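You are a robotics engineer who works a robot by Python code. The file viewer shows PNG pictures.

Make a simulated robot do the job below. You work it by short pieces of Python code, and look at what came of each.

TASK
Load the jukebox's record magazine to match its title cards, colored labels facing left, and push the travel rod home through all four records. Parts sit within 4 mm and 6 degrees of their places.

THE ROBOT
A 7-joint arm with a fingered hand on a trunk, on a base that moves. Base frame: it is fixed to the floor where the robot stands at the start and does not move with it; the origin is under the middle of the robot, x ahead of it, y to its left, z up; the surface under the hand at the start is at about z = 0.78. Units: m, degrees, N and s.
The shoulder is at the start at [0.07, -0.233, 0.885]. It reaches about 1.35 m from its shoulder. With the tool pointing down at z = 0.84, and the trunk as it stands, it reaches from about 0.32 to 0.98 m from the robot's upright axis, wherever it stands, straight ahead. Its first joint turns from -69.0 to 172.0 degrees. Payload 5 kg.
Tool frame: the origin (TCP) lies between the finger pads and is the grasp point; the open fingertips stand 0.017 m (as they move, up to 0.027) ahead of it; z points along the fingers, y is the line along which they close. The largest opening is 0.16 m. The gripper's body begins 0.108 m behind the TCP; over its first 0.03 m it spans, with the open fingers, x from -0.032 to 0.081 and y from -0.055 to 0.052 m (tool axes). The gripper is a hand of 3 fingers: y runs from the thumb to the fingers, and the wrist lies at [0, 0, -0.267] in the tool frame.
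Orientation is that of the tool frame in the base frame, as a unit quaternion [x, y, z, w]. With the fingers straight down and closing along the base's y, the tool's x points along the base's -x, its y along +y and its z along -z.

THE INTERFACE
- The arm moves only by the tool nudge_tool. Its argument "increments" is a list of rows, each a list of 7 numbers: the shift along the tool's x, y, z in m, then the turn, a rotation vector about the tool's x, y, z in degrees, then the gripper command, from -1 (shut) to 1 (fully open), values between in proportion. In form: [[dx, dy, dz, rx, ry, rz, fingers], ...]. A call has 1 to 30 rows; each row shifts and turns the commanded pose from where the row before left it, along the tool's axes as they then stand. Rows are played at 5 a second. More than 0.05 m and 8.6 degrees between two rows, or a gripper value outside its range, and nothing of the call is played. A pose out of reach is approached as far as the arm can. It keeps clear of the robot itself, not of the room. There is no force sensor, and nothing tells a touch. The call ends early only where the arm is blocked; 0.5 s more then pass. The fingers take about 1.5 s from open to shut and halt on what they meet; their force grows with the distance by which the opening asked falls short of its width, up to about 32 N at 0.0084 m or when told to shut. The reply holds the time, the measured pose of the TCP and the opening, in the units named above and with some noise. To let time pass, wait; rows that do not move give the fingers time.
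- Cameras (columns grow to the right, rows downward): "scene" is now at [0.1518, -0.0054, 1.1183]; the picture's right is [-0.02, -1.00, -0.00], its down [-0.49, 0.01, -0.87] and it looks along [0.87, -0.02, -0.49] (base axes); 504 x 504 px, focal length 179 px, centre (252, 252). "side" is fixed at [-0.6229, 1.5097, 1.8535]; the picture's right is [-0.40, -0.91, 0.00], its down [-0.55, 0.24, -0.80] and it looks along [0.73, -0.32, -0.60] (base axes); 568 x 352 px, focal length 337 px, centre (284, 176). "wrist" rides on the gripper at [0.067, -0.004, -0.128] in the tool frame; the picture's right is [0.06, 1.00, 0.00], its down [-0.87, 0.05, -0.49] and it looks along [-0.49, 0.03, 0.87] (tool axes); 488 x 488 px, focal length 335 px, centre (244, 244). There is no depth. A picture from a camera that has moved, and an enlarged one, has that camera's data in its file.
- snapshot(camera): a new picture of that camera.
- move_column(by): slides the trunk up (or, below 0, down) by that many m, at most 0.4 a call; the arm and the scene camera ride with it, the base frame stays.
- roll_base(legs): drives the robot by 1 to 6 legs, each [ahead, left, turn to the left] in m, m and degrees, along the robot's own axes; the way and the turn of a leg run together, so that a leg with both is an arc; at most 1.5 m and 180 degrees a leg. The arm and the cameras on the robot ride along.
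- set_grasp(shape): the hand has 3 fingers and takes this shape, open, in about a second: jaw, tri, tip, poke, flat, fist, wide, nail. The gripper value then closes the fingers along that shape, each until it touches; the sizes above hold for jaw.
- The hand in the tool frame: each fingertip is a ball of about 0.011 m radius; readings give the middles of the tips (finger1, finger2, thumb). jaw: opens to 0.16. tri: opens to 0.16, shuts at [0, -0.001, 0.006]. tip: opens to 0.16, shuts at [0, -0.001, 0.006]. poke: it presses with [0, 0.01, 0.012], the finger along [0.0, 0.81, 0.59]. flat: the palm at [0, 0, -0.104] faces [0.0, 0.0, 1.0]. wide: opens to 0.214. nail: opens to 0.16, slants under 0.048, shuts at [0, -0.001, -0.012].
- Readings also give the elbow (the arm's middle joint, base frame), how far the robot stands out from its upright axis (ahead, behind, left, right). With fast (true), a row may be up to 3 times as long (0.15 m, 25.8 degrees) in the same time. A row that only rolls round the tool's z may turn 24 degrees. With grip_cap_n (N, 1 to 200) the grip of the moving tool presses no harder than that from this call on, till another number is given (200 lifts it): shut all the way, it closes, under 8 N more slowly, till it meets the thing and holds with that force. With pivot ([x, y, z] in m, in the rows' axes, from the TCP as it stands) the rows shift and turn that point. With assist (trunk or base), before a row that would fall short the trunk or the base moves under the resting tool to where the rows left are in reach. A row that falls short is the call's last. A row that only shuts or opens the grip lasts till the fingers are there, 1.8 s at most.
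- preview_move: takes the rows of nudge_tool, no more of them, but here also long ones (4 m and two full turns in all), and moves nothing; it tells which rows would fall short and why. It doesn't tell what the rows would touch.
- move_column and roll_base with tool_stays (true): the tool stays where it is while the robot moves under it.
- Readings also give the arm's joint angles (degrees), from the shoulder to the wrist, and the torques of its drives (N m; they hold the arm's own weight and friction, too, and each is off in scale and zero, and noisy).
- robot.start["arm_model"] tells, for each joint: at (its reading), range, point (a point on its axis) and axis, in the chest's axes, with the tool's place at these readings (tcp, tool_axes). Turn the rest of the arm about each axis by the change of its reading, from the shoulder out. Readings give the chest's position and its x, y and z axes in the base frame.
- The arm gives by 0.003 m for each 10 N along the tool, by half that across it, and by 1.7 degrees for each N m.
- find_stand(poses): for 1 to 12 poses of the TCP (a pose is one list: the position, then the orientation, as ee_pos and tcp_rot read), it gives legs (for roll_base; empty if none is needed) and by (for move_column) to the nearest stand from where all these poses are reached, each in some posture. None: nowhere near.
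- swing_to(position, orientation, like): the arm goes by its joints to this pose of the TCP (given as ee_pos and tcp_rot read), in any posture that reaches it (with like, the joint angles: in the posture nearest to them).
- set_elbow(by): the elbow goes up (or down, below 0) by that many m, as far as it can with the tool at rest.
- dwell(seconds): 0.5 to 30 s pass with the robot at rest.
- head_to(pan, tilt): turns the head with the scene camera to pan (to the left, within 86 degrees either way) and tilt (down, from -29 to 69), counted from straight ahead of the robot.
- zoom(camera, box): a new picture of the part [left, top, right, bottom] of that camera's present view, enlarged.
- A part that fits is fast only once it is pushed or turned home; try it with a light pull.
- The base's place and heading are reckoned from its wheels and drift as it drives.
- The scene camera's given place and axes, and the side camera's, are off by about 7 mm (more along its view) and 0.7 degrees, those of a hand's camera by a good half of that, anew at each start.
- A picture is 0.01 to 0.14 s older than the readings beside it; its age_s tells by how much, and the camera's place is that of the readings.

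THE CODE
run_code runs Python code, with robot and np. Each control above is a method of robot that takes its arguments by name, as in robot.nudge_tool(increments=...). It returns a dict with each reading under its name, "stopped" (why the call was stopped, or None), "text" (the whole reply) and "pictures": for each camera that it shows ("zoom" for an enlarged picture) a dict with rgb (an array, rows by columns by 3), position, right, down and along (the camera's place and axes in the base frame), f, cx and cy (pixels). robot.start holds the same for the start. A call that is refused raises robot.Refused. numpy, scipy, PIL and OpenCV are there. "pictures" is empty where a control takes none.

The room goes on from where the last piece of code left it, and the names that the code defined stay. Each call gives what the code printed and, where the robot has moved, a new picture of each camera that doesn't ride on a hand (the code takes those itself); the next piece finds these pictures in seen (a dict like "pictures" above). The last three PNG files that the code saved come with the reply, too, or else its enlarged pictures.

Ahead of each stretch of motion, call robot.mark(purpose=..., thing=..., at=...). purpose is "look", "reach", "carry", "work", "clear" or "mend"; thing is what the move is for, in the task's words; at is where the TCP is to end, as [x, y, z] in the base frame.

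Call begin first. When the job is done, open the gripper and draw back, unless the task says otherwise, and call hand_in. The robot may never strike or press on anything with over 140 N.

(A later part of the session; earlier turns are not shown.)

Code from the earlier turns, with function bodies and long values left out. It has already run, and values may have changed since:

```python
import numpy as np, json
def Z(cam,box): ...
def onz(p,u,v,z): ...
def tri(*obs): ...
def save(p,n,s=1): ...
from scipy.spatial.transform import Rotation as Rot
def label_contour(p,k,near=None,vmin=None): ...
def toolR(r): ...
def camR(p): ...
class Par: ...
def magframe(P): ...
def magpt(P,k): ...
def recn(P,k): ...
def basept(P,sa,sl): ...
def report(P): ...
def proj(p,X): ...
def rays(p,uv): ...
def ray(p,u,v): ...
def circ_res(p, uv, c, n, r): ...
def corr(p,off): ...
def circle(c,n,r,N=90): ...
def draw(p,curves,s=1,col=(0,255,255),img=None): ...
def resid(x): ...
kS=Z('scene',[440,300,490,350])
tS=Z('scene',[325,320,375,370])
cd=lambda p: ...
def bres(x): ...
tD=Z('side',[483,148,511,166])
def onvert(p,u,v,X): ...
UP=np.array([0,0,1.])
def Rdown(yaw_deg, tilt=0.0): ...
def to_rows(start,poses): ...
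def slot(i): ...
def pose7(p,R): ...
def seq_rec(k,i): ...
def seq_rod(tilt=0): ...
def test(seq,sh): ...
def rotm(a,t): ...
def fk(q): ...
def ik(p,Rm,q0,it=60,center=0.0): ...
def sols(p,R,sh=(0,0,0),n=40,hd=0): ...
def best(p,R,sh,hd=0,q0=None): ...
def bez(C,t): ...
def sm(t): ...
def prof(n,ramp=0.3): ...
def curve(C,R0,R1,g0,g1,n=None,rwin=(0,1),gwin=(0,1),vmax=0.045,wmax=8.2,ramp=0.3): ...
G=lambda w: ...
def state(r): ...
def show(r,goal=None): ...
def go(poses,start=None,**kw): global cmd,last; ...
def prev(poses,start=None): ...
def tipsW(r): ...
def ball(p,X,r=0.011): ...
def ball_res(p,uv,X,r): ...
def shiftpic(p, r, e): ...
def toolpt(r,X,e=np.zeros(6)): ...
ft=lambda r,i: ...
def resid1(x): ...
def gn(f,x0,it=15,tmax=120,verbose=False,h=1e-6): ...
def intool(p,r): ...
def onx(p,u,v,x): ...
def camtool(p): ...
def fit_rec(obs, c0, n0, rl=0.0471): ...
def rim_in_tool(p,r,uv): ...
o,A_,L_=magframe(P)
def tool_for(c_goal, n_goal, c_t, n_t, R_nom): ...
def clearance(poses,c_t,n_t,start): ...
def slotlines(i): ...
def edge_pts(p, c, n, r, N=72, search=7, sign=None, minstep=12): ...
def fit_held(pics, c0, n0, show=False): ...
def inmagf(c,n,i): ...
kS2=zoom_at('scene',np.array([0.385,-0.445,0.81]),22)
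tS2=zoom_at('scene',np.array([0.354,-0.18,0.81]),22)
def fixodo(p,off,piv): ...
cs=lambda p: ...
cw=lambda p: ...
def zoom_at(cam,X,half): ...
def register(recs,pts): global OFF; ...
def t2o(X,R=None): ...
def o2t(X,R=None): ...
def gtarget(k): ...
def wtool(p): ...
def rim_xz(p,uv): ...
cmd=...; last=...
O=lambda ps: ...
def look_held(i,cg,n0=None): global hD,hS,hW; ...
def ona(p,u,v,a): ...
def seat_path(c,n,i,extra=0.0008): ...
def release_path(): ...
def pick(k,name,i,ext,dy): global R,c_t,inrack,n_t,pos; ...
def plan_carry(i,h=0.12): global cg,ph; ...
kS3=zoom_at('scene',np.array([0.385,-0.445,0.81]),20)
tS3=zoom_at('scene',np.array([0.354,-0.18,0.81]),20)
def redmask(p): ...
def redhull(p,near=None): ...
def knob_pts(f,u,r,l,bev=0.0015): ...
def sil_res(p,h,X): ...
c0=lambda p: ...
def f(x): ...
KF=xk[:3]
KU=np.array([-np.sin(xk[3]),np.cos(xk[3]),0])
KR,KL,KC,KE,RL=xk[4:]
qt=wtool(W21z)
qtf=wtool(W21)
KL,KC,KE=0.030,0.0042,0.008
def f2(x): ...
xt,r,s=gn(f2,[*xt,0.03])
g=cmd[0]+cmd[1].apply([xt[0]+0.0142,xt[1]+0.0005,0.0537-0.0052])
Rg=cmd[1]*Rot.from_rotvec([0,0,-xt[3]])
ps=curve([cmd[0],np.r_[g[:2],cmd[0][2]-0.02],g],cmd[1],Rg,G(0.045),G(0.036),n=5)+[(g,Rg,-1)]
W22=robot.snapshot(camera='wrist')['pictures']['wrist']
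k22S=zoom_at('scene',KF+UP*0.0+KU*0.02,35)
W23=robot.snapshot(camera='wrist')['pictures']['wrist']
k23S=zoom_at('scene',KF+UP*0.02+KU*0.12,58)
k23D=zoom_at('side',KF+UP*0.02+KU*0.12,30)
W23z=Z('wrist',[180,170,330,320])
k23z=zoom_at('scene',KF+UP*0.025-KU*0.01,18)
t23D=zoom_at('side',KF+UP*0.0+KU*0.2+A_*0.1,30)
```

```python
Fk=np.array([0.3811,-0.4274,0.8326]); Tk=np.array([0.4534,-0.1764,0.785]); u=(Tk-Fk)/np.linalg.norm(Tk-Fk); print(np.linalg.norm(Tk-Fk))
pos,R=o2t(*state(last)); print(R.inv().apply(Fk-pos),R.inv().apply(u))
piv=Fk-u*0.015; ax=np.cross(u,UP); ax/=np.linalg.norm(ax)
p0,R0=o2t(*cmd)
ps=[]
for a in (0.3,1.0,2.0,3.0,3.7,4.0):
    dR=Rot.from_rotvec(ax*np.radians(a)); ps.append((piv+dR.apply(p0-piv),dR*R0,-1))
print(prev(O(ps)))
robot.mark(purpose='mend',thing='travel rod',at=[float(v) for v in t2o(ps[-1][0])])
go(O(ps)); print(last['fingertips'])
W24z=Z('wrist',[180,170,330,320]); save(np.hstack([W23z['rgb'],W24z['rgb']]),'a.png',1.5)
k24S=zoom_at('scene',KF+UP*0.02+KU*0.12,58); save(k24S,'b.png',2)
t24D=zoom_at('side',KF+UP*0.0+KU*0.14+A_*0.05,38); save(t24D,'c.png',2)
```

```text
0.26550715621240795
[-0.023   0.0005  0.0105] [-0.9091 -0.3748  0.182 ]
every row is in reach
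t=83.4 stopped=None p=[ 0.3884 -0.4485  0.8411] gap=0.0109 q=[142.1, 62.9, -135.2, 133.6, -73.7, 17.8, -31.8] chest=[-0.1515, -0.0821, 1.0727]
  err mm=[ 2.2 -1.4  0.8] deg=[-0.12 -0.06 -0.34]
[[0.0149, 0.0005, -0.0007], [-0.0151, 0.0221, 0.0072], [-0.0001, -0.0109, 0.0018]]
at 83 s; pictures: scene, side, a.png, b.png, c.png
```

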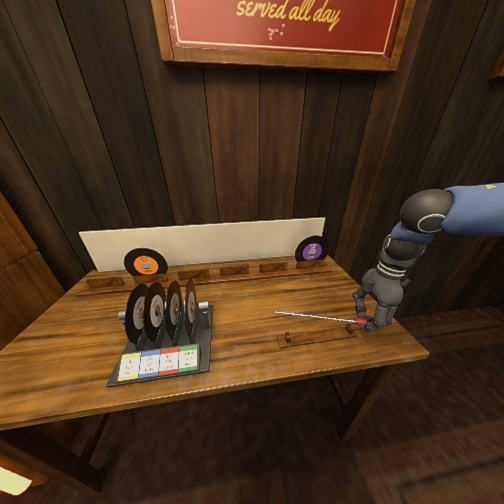

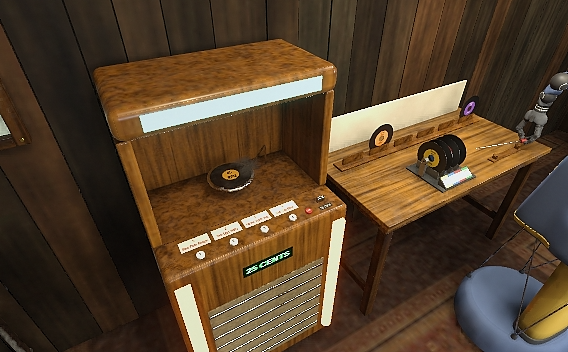

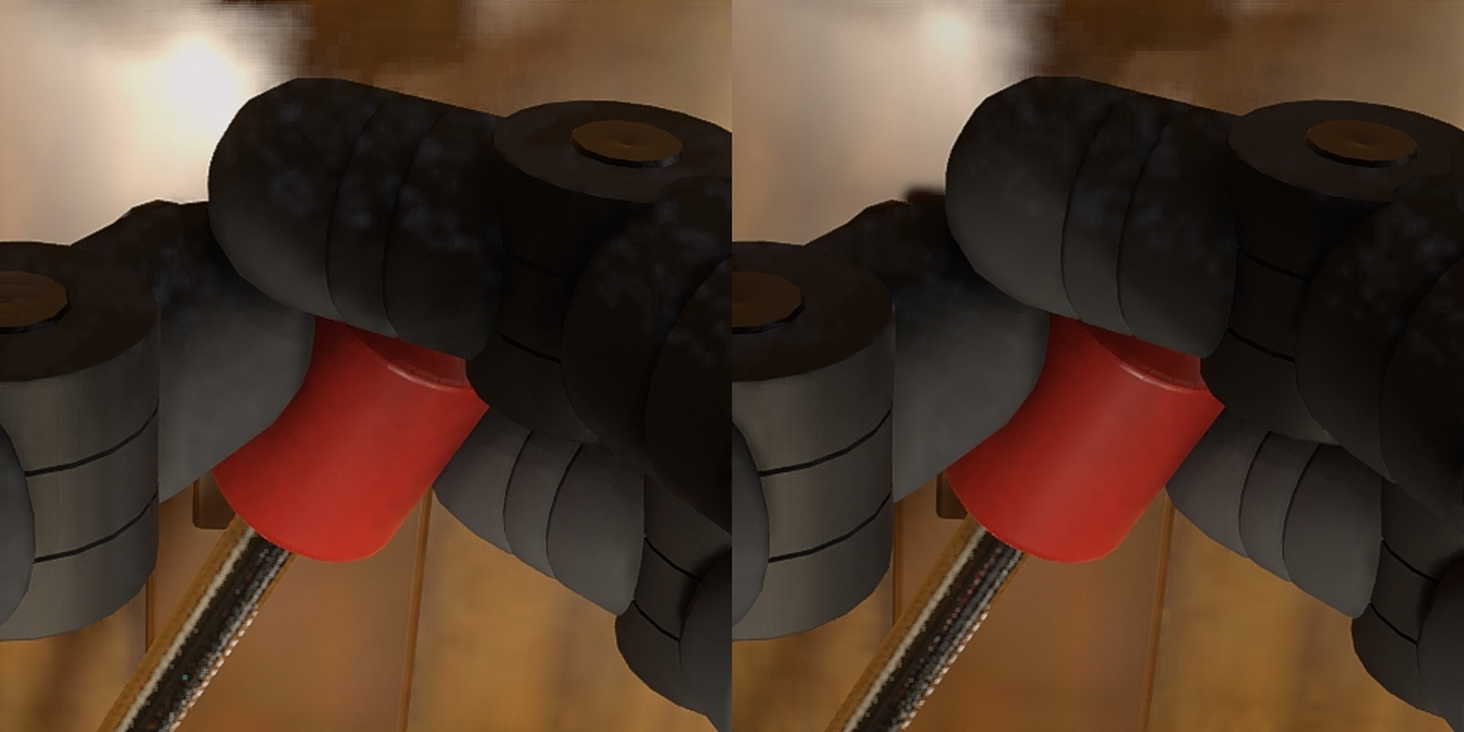

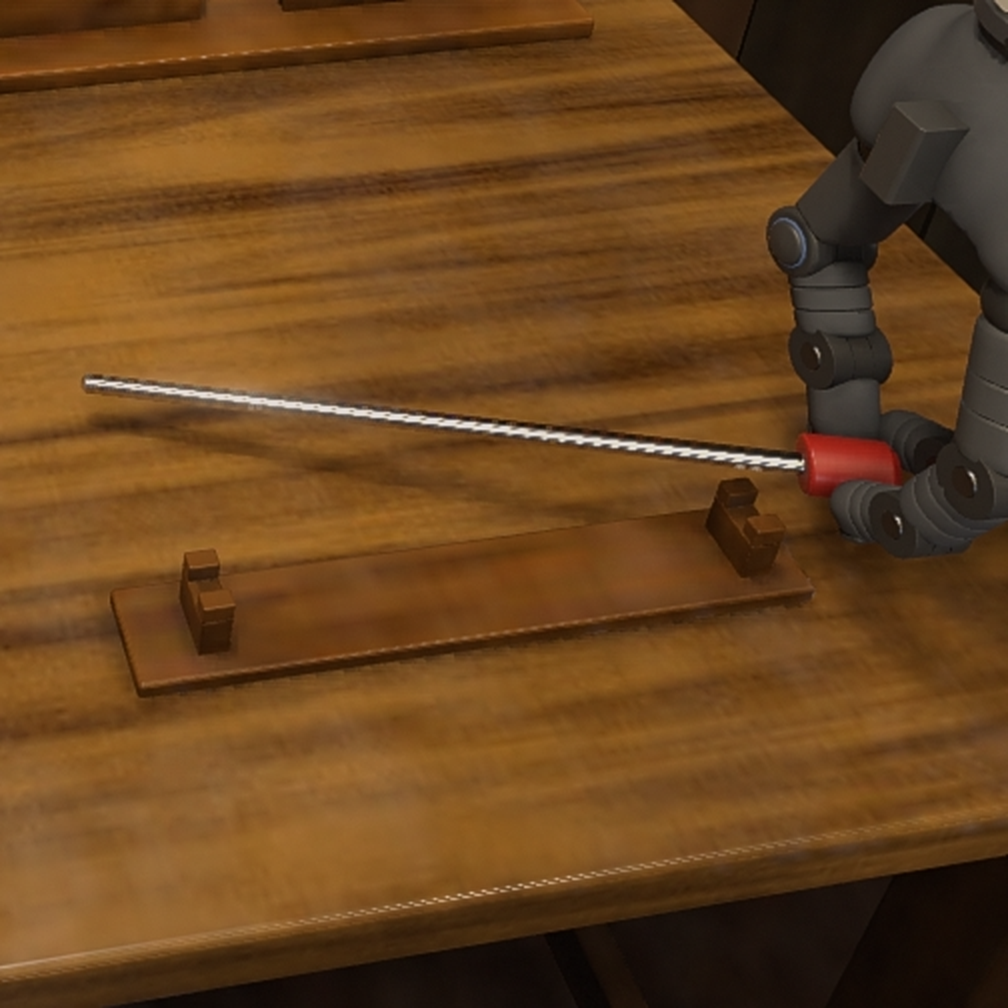

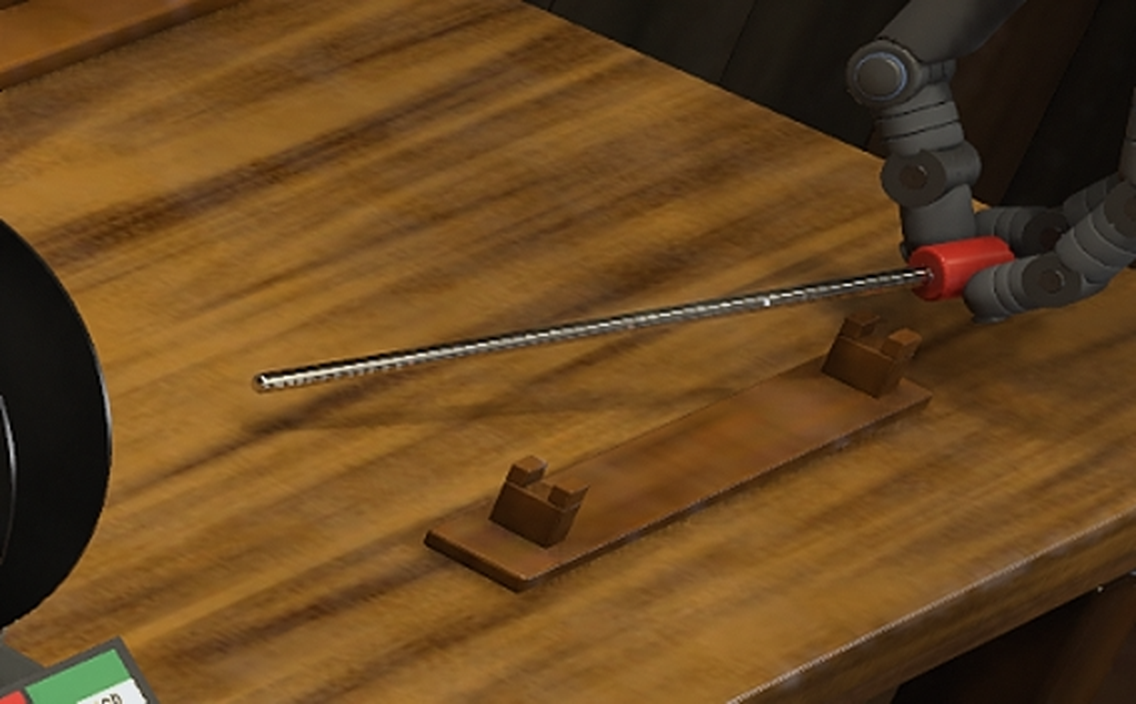

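```python
Tk,e1=tri((cs(k24S),87/2,382/2),(cd(t24D),259/2,381/2)); Fk,e2=tri((cs(k24S),803/2,463/2),(cd(t24D),924/2,275/2))
print(Tk,e1,Fk,e2,np.linalg.norm(Tk-Fk))
pos,R=o2t(*state(last)); F_t=R.inv().apply(Fk-pos); T_t=R.inv().apply(Tk-pos); u_t=(T_t-F_t)/np.linalg.norm(T_t-F_t); print(F_t,T_t,u_t)
ZB=0.8851
axis_pt=lambda l:np.r_[(o+L_*l)[:2],ZB]
u=R.apply(u_t); 
# level the rod, then turn it about the vertical
ax=np.cross(u,UP); ax/=np.linalg.norm(ax); R1=Rot.from_rotvec(ax*np.arcsin(-u[2]))*R; u1=R1.apply(u_t)
R2=Rot.from_euler('z',np.arctan2(np.cross(u1,L_)[2],u1@L_))*R1
print(R2.apply(u_t),L_,R2.as_matrix())
pre=axis_pt(-0.130-0.025)-R2.apply(T_t); homeP=axis_pt(-0.130)-R2.apply(F_t)
ps=curve([pos,pos+UP*0.045,pre-L_*0.03,pre],R,R2,-1,-1,n=14,rwin=(0.0,0.9),ramp=0.4)
for p_,R_,g_ in ps[::2]: T=p_+R_.apply(T_t); print(np.round([(T-o)@A_,(T-o)@L_,T[2]],3))
print(prev(O(ps+[(homeP,R2,-1)]),state(last)))
for p_ in (pre,homeP): print(best(t2o(p_),R2,(-0.1527,-0.075,0.188),q0=last['joint angles']))
```

```text
[ 0.4598 -0.1752  0.8021] [0.000200225214570208, 0.00020022521457019256] [ 0.383  -0.4285  0.8314] [9.149213965116393e-05, 9.149213965119879e-05] 0.26632592856228315
[-0.0222 -0.0005  0.0111] [-0.2632 -0.1035  0.0583] [-0.9049 -0.3869  0.1773]
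[-0.1122  0.9937  0.    ] [-0.1122  0.9937  0.    ] [[ 0.4924 -0.8702 -0.0189]
 [-0.855  -0.4877  0.1763]
 [-0.1626 -0.0706 -0.9842]]
[ 0.013 -0.351  0.806]
[ 0.008 -0.334  0.827]
[ 0.006 -0.297  0.847]
[ 0.004 -0.255  0.863]
[-0.    -0.215  0.875]
[-0.005 -0.18   0.884]
[-0.    -0.158  0.885]
every row is in reach
(np.float64(19.722749315147396), array([ 131.4933,   45.4755, -122.1438,  124.2773,  -62.9321,   26.3463,
        -41.1612]))
(np.float64(24.8315315657187), array([ 122.0634,   18.8548, -106.129 ,  119.0819,  -59.1685,   22.9262,
        -15.0424]))
at 83 s; pictures: scene, side
```

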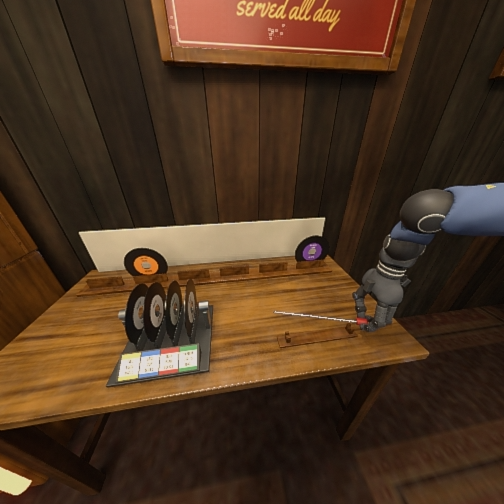

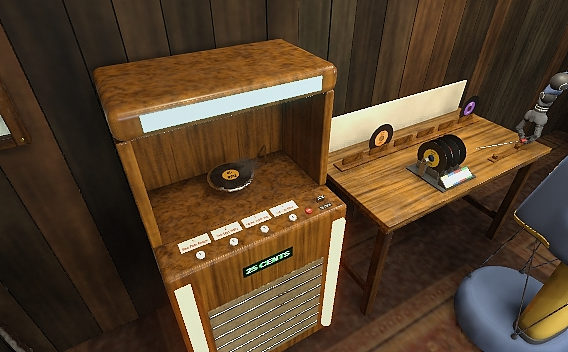

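```python
robot.mark(purpose='carry',thing='travel rod',at=[float(v) for v in t2o(pre)])
go(O(ps),start=state(last)); print(last['fingertips'])
def rod_lines(pos,R):
    F=pos+R.apply(F_t);T=pos+R.apply(T_t); return F,T
BUSH=[circle(axis_pt(l),L_,r) for l,r in ((-0.1302,0.015),(-0.1039,0.015),(0.1079,0.015),(0.1282,0.015))]
AXL=np.array([axis_pt(-0.45),axis_pt(0.14)])
F,T=rod_lines(*o2t(*state(last)))
w25=zoom_at('wrist',T+L_*0.0,55); s25=zoom_at('scene',axis_pt(-0.15),18); s25f=zoom_at('scene',axis_pt(-0.27),70); d25=zoom_at('side',axis_pt(-0.29),36)
save(np.hstack([draw(cw(w25),BUSH[:2]+[AXL],2)[:976],draw(cs(s25),BUSH[:2]+[T,axis_pt(-0.155)],2)[:976]]),'a.png')
save(draw(cs(s25f),[F,T],2),'b.png'); save(draw(cd(d25),[F,T],2),'c.png')
```

```text
t=86.7 stopped=None p=[ 0.4638 -0.2618  0.8935] gap=0.0 q=[131.9, 45.2, -121.4, 124.9, -63.3, 26.6, -40.6] chest=[-0.1502, -0.0812, 1.0722]
  err mm=[-2.5  1.6  1.1] deg=[0.17 0.15 0.36]
[[0.0155, 0.0047, 0.0049], [-0.0149, 0.0051, 0.0039], [0.0002, -0.0031, 0.0017]]
at 87 s; pictures: scene, side, a.png, b.png, c.png
```

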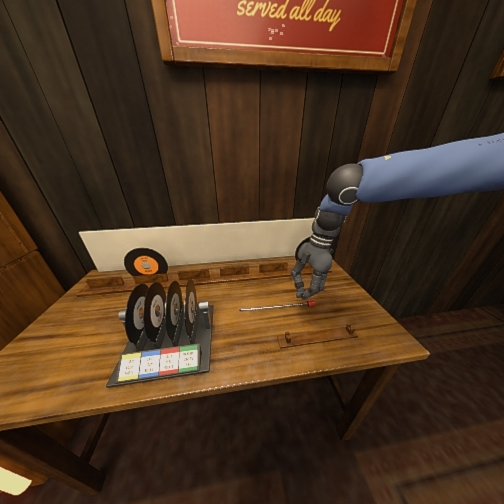

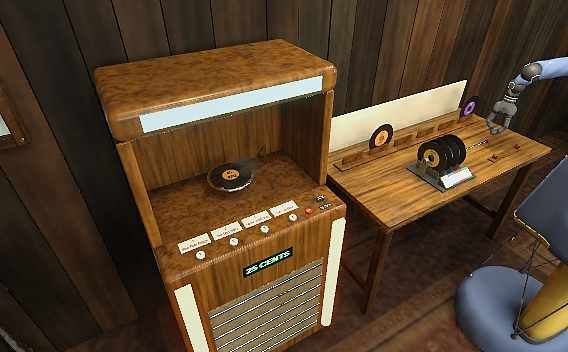

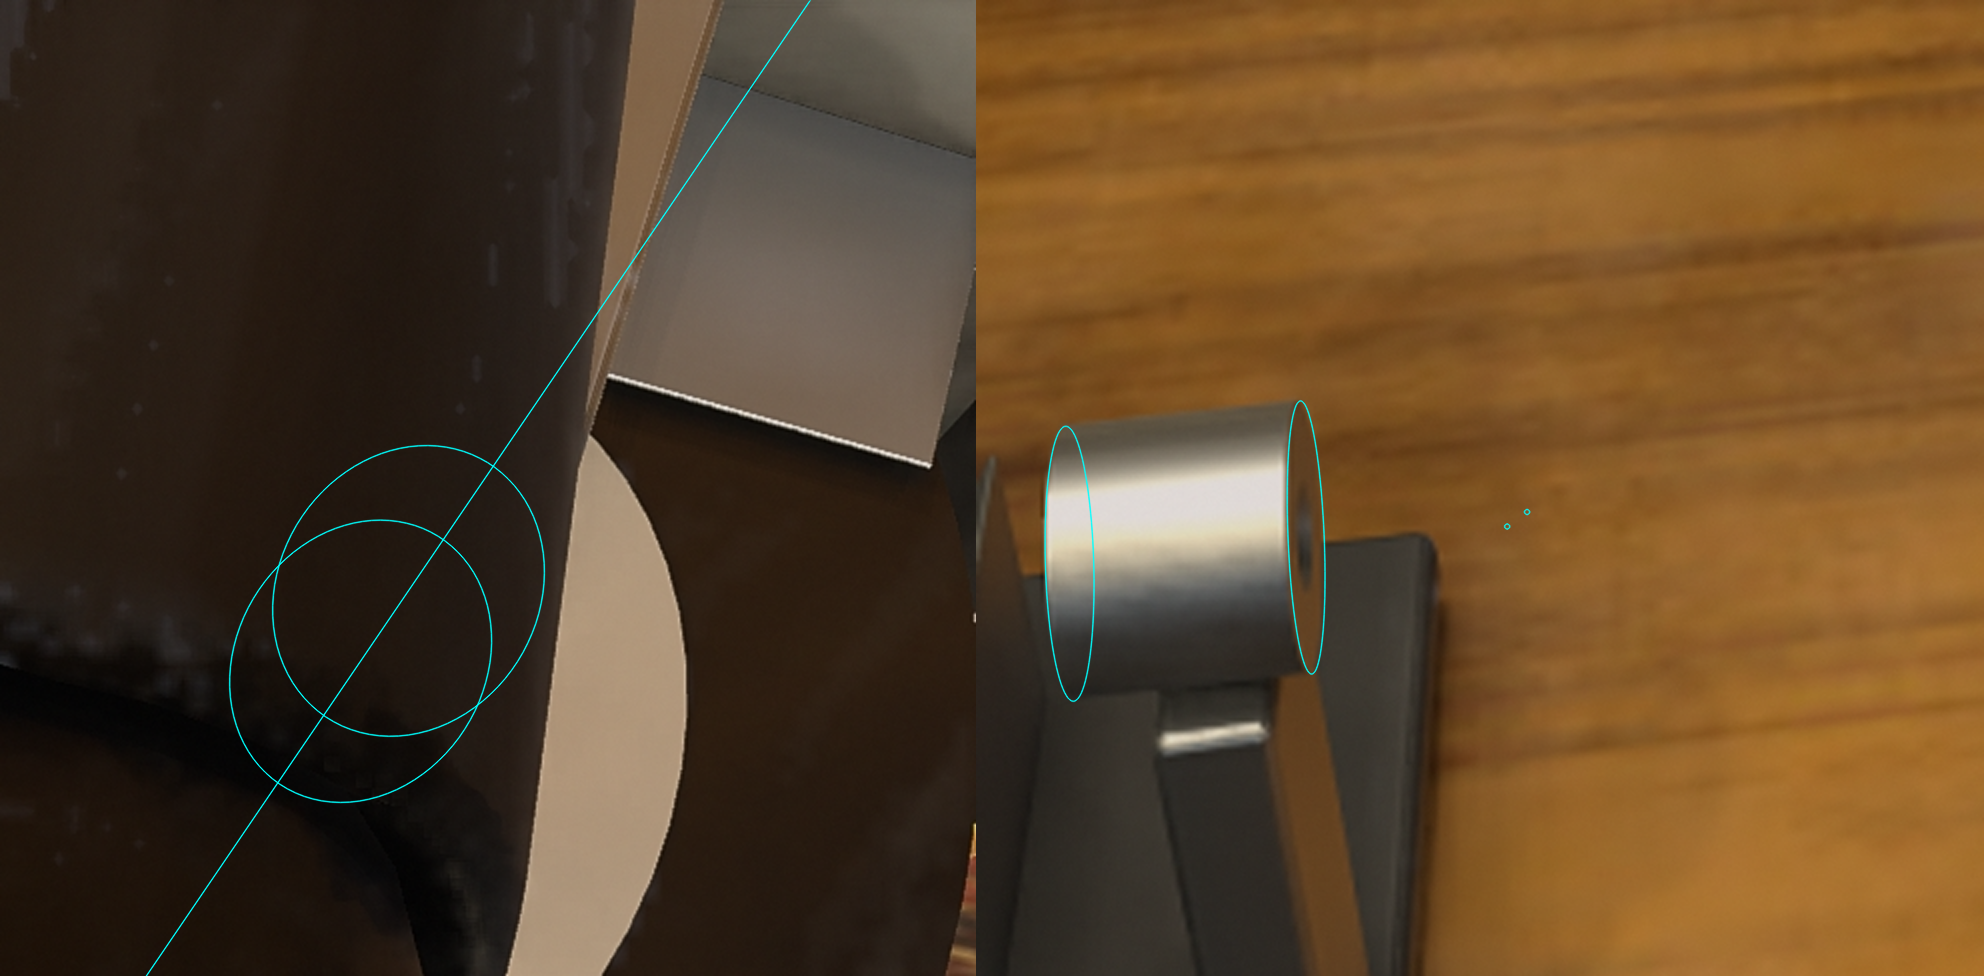

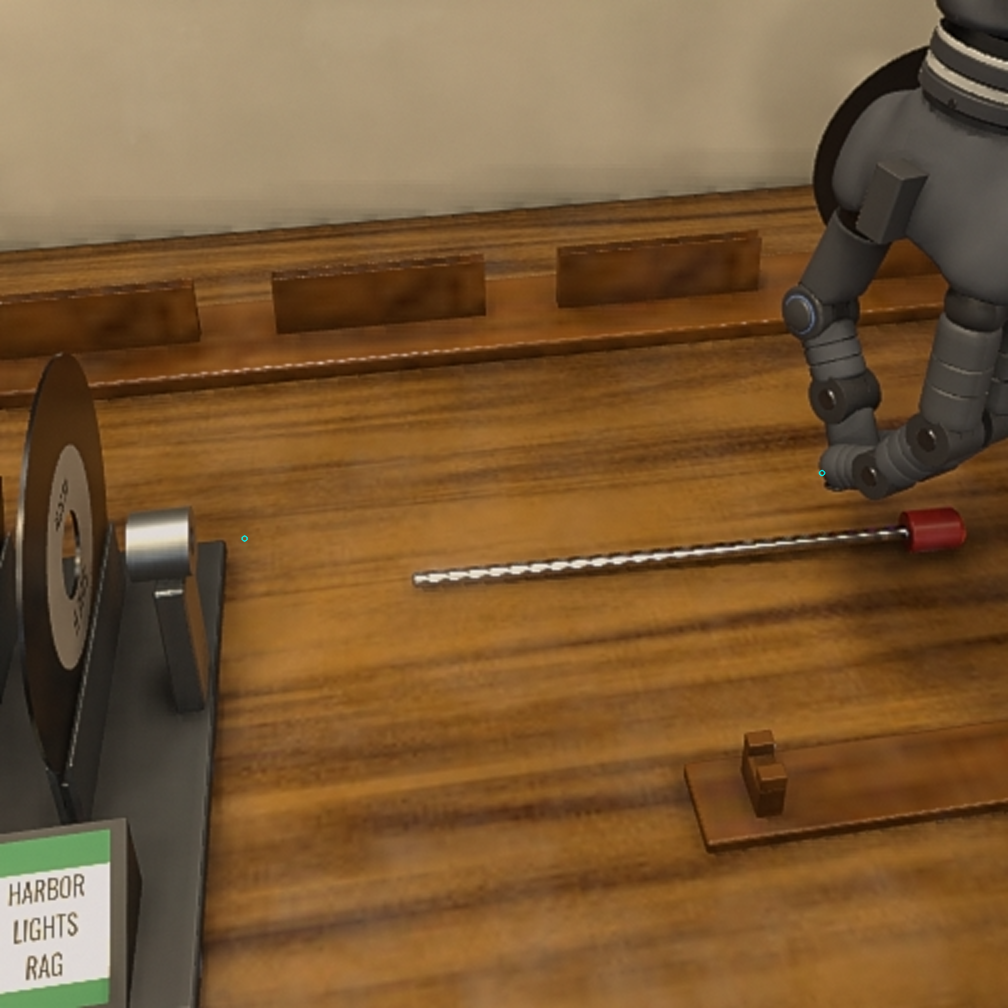

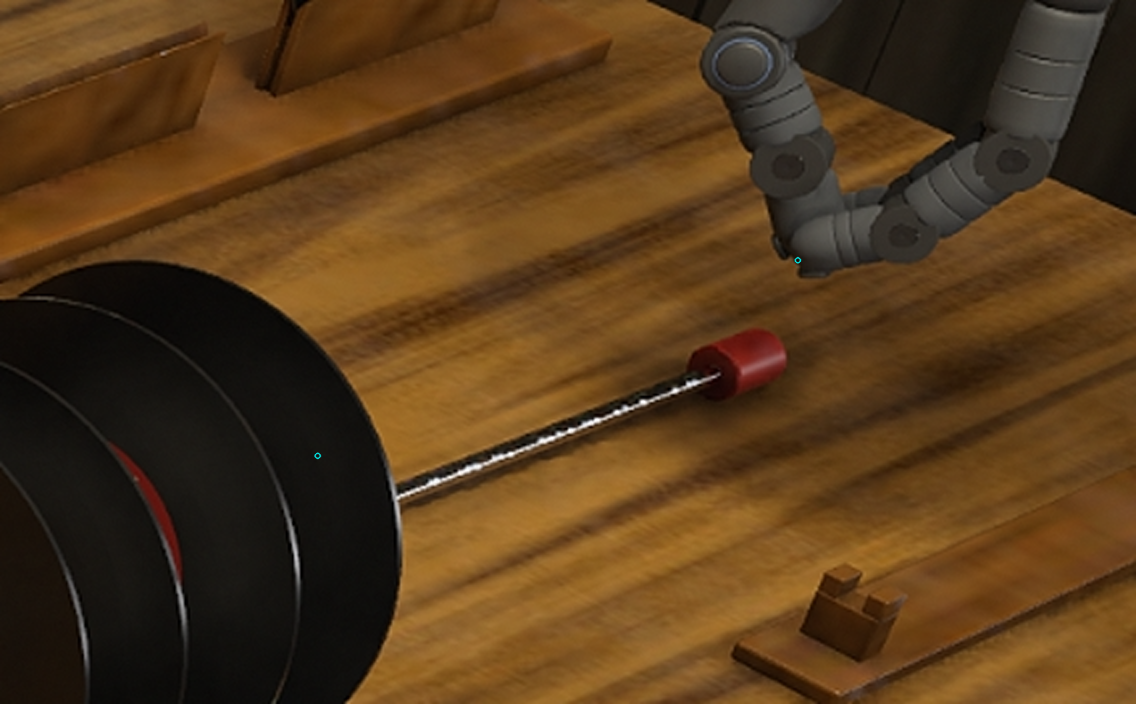

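```python
Fk,e=tri((cs(s25f),905/2,532/2),(cd(d25),712/2,376/2)); print(Fk,e,onz(cs(s25f),905/2,532/2,0.792))
Fk=onz(cs(s25f),905/2,532/2,0.7917); Tk=onz(cs(s25f),414/2,580/2,0.785); print(Tk,np.linalg.norm(Tk-Fk),np.degrees(np.arctan2(Fk[0]-Tk[0],Tk[1]-Fk[1])))
u=(Tk-Fk)/np.linalg.norm(Tk-Fk); gp=Fk+u*0.10; print(gp,(gp-o)@A_,(gp-o)@L_)
robot.mark(purpose='mend',thing='travel rod',at=[float(v) for v in t2o(np.r_[gp[:2],0.795])])
last=robot.set_grasp(shape='nail'); show(last,cmd); print(last['text'])
save(robot.snapshot(camera='wrist')['pictures']['wrist'],'a.png',2)
save(zoom_at('scene',o2t(cmd[0])+UP*0.03,50),'b.png',2)
```

```text
[ 0.5069 -0.3136  0.7898] [1.6049192108546683e-05, 1.604919210882191e-05] [ 0.5047 -0.3126  0.792 ]
[ 0.4881 -0.0474  0.785 ] 0.2659873467891475 3.648363268304036
[ 0.4987 -0.213   0.7892] 0.049219893583951436 -0.3942555784850503
t=88.1 stopped=None p=[ 0.4638 -0.2619  0.8933] gap=0.1601 q=[131.9, 45.2, -121.4, 124.9, -63.3, 26.7, -40.6] chest=[-0.1502, -0.0812, 1.0722]
  err mm=[-2.5  1.5  0.9] deg=[0.17 0.15 0.36]
clock: 88.1
ee_pos: [0.4638, -0.2619, 0.8933]
tcp_rot: [0.863, -0.496, -0.055, -0.072]
finger_gap: 0.1601
shape: nail
fingertips: [[0.015, 0.0834, 0.0099], [-0.015, 0.0873, 0.0075], [0.0005, -0.0852, 0.0079]]
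joint angles: [131.9, 45.2, -121.4, 124.9, -63.3, 26.7, -40.6]
joint torques: [48.14, -17.37, 20.65, -7.03, 0.9, 0.04, -0.01]
elbow: [0.2414, -0.6842, 1.3381]
trunk travel left (down, up): [-0.462, 0.478]
robot x, y, heading: [-0.1525, -0.0735, -0.2]
stands out: [0.71, 0.28, 0.28, 0.71]
chest position: [-0.1502, -0.0812, 1.0722]
chest axes: [[1.0, 0.0025, -0.0037], [-0.0025, 1.0, 0.0042], [0.0037, -0.0042, 1.0]]
head pan, tilt: [-1.2, 29.0]
at 88 s; pictures: scene, side, a.png, b.png
```

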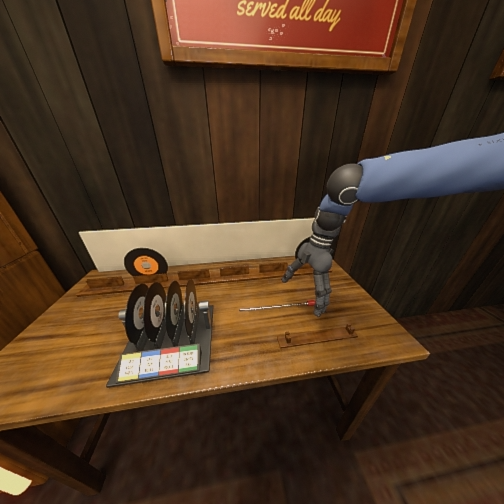

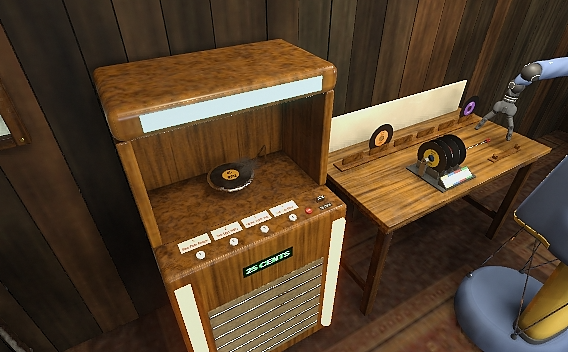

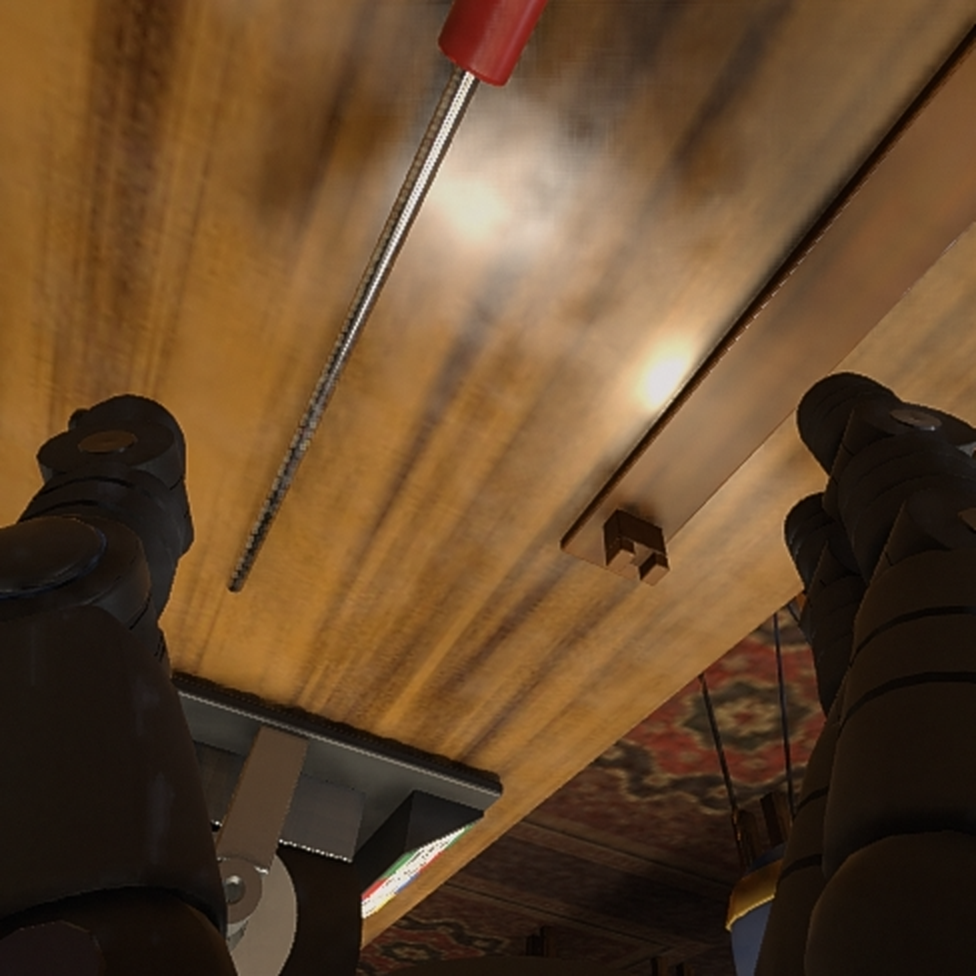

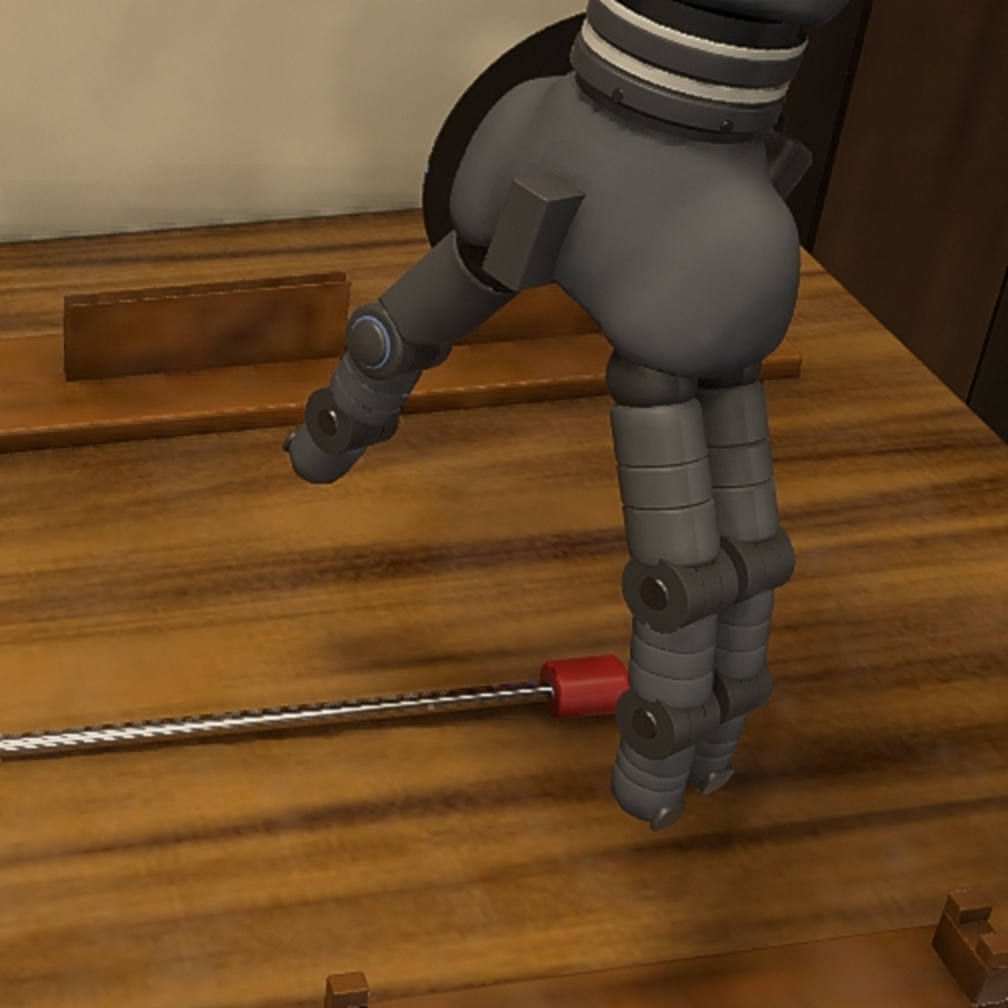

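```python
W26=robot.snapshot(camera='wrist')['pictures']['wrist']
print(tri((cs(s25f),414/2,580/2),(cw(W26),234/2,587/2)),tri((cs(s25f),905/2,532/2),(cw(W26),470/2,60/2)))
yawr=np.degrees(np.arctan2(-u[0],u[1]))
hov,Rg=t2o(np.r_[gp[:2],0.825],Rdown(yawr+90))
st=state(last)
ps=curve([st[0],hov+UP*0.05,hov],st[1],Rg,1,G(0.018),n=9,rwin=(0,0.9),gwin=(0,0.9),ramp=0.2)
print(prev(ps,st))
robot.mark(purpose='mend',thing='travel rod',at=[float(v) for v in hov-UP*0.03])
go(ps,start=st); print(last['fingertips'])
r27=last
W27=robot.snapshot(camera='wrist')['pictures']['wrist']; save(W27,'a.png',2)
s27=zoom_at('scene',o2t(cmd[0])-UP*0.005,25); save(s27,'b.png',2)
d27=zoom_at('side',o2t(cmd[0])+UP*0.01,18); save(d27,'c.png',2)
```

```text
(array([ 0.4914, -0.0467,  0.7829]), [0.0010751124898509558, 0.0010751124898510914]) (array([ 0.5113, -0.3147,  0.7858]), [0.0008279636052490653, 0.0008279636052492468])
every row is in reach
t=90.4 stopped=None p=[ 0.5002 -0.211   0.8253] gap=0.0402 q=[125.1, 31.9, -121.7, 120.4, -65.5, 19.0, -9.2] chest=[-0.1491, -0.0801, 1.0706]
  err mm=[-1.  -1.3  0.3] deg=[-0.32 -0.17 -0.11]
[[0.0155, 0.0221, -0.0116], [-0.015, 0.0226, -0.012], [-0.0001, -0.0351, -0.0114]]
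at 91 s; pictures: scene, side, a.png, b.png, c.png
```

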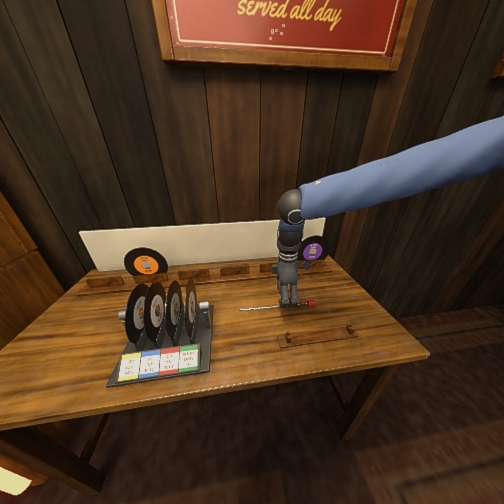

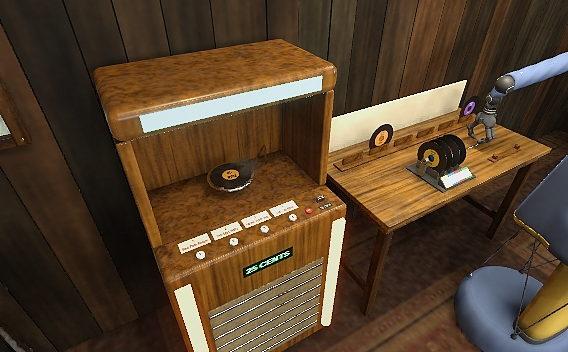

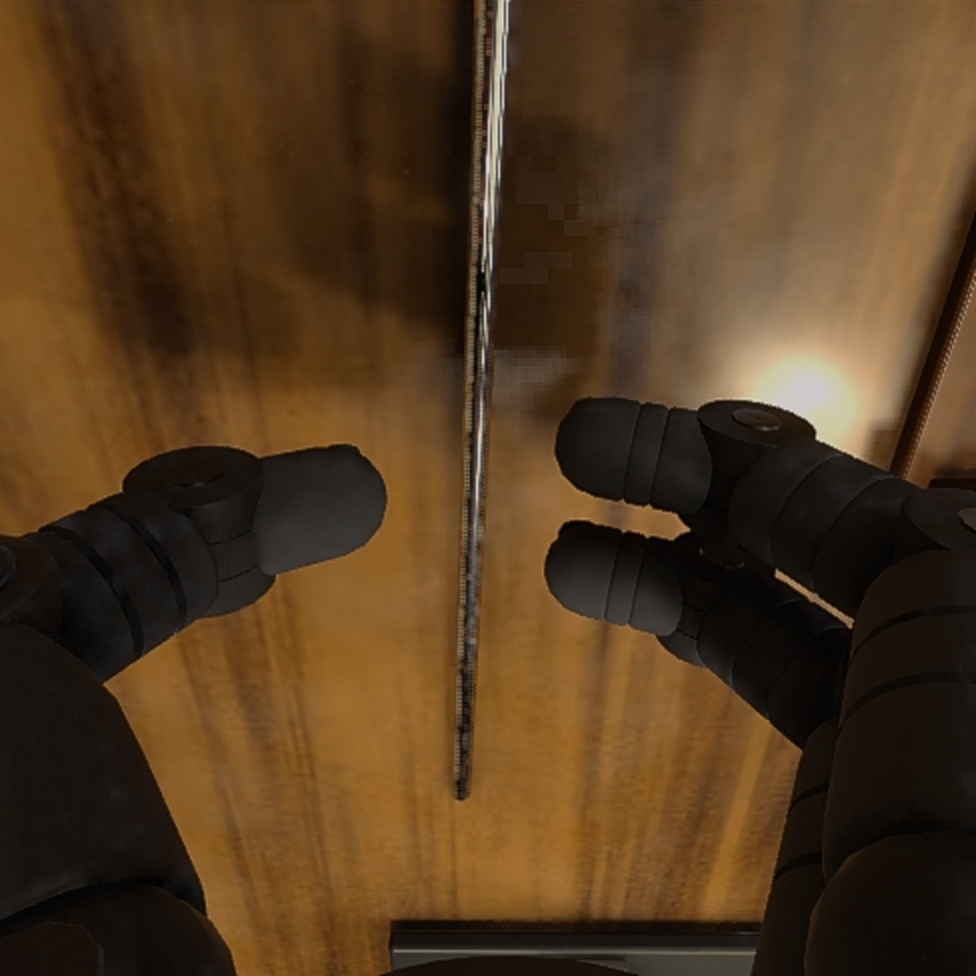

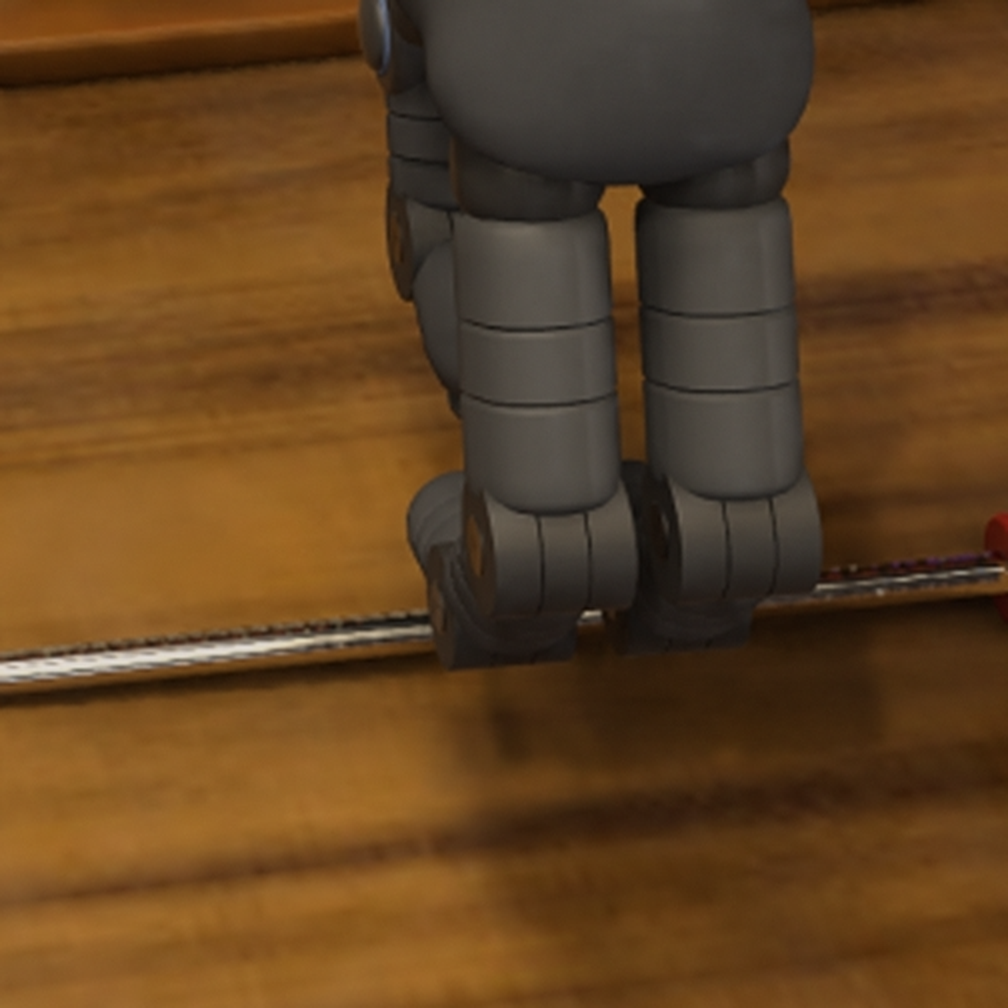

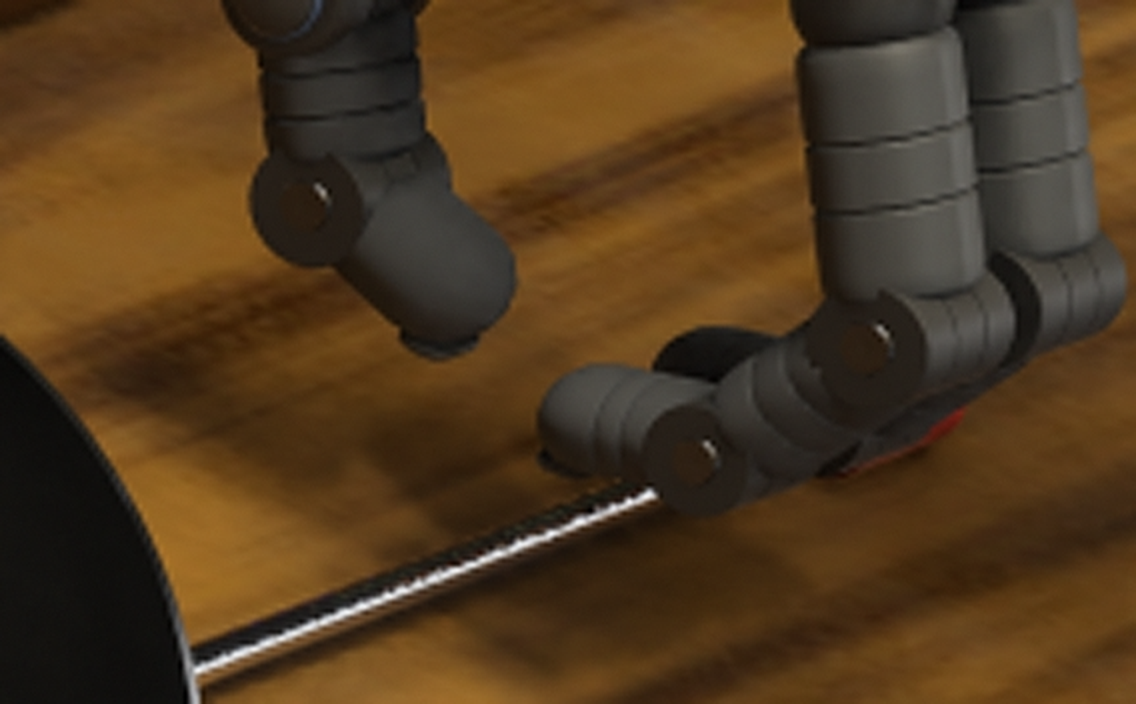

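```python
print(robot.preview_move(increments=[[0,0,0,0,0,0,G(0.018)]])['text'])
W27=robot.snapshot(camera='wrist')['pictures']['wrist']; save(W27,'a.png',2)
d27=zoom_at('side',o2t(cmd[0])+UP*0.01,18); save(d27,'b.png',2)
pos,R=o2t(*state(last))
for uv,z in (((491,2),0.7904),((480,300),0.789),((461,795),0.785)):
    X=onz(cw(W27),uv[0]/2,uv[1]/2,z); print(X,R.inv().apply(X-pos))
```

```text
every row is in reach
fingertips at the last pose, as now bent (base frame): [[0.483, -0.226, 0.836], [0.481, -0.196, 0.836], [0.528, -0.208, 0.837]]
[ 0.5116 -0.3058  0.7904] [ 0.092  -0.0082  0.0355]
[ 0.5071 -0.2451  0.789 ] [ 0.0312 -0.0074  0.0365]
[ 0.4928 -0.0491  0.785 ] [-0.1654 -0.0052  0.0394]
at 91 s; pictures: scene, side, a.png, b.png
```

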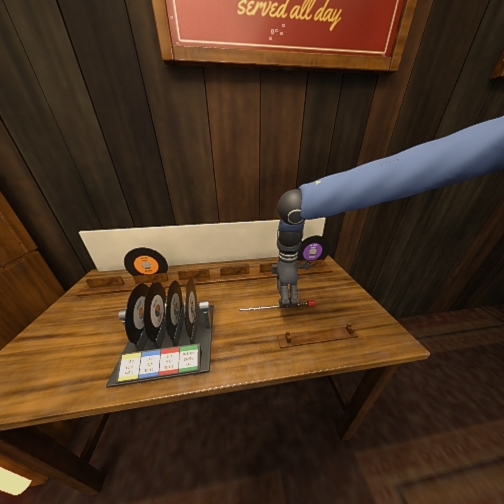

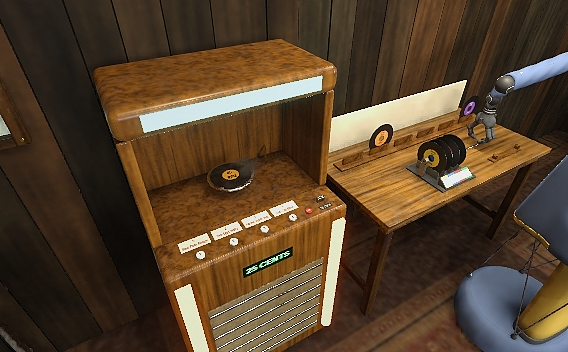

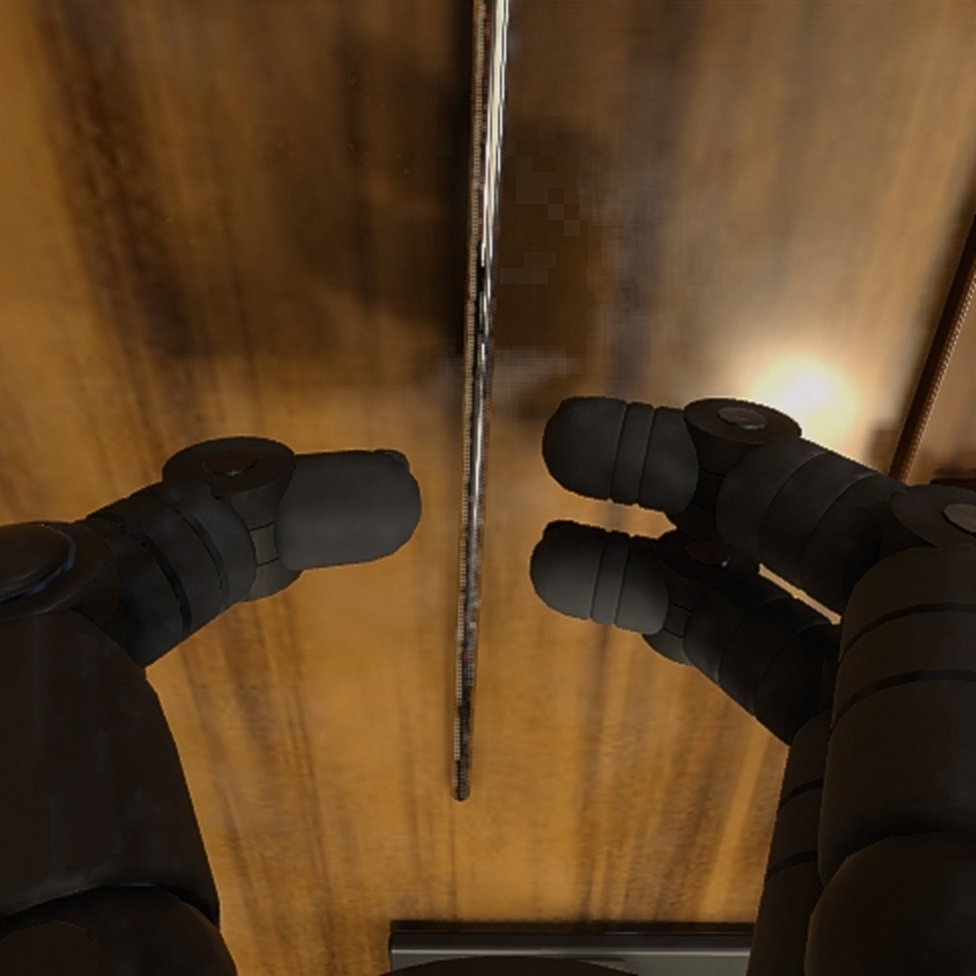

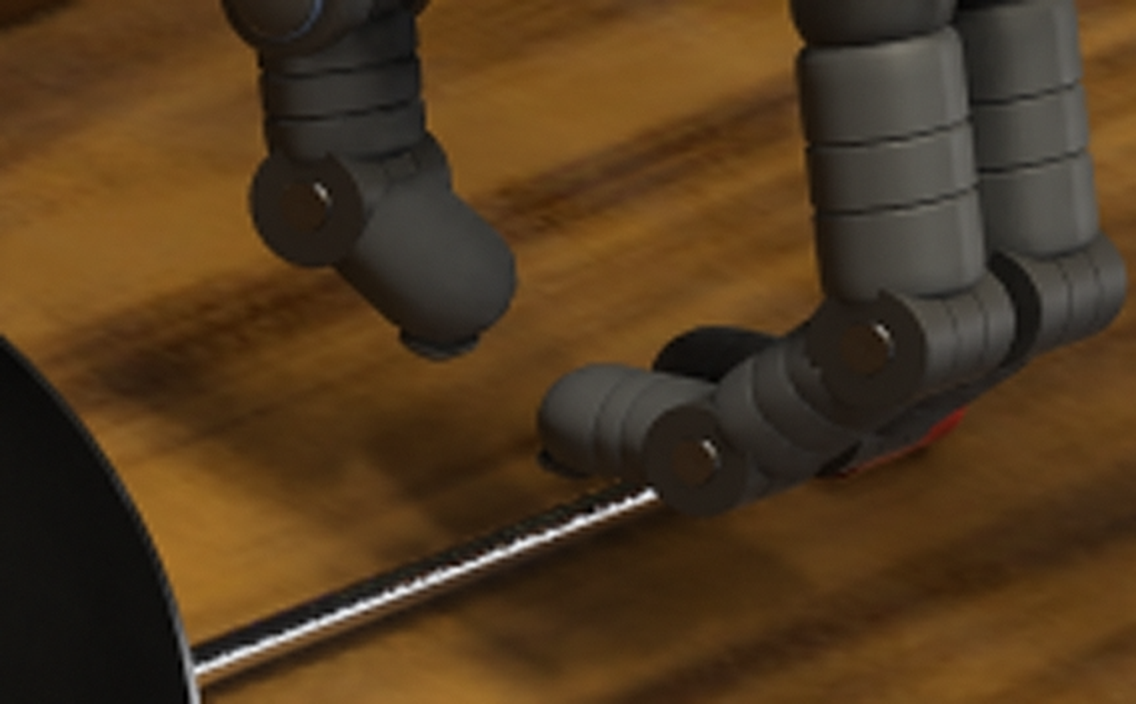

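```python
sT=zoom_at('scene',Tk,14); sF=zoom_at('scene',Fk,14); dF=zoom_at('side',Fk+L_*0.06,20)
save(np.hstack([draw(cs(sT),[Tk],1.5),draw(cs(sF),[Fk],1.5)]),'a.png'); save(draw(cd(dF),[Fk],2),'b.png')
# table height from the magazine's foot and the cradle's foot, seen from several stands
print('cradle corner',tri((c0(tS),(1048-756)/1.5,672/1.5),(c0(tS2),(1135-756)/1.5,664/1.5),(cs(tS3),(1137-756)/1.5,594/1.5),(cd(tD),468/2,532/2)))
print('cradle corner',tri((c0(kS),381/1.5,680/1.5),(c0(kS2),355/1.5,657/1.5),(cs(kS3),347/1.5,597/1.5)))
```

```text
cradle corner (array([ 0.3343, -0.1779,  0.7809]), [0.0007251384223644767, 0.0005355511669005426, 0.00040335145063379296, 0.00055022068897382])
cradle corner (array([ 0.363 , -0.4349,  0.7806]), [6.256348854449592e-05, 0.00021920013681357695, 0.0002598258595867577])
at 91 s; pictures: a.png, b.png
```

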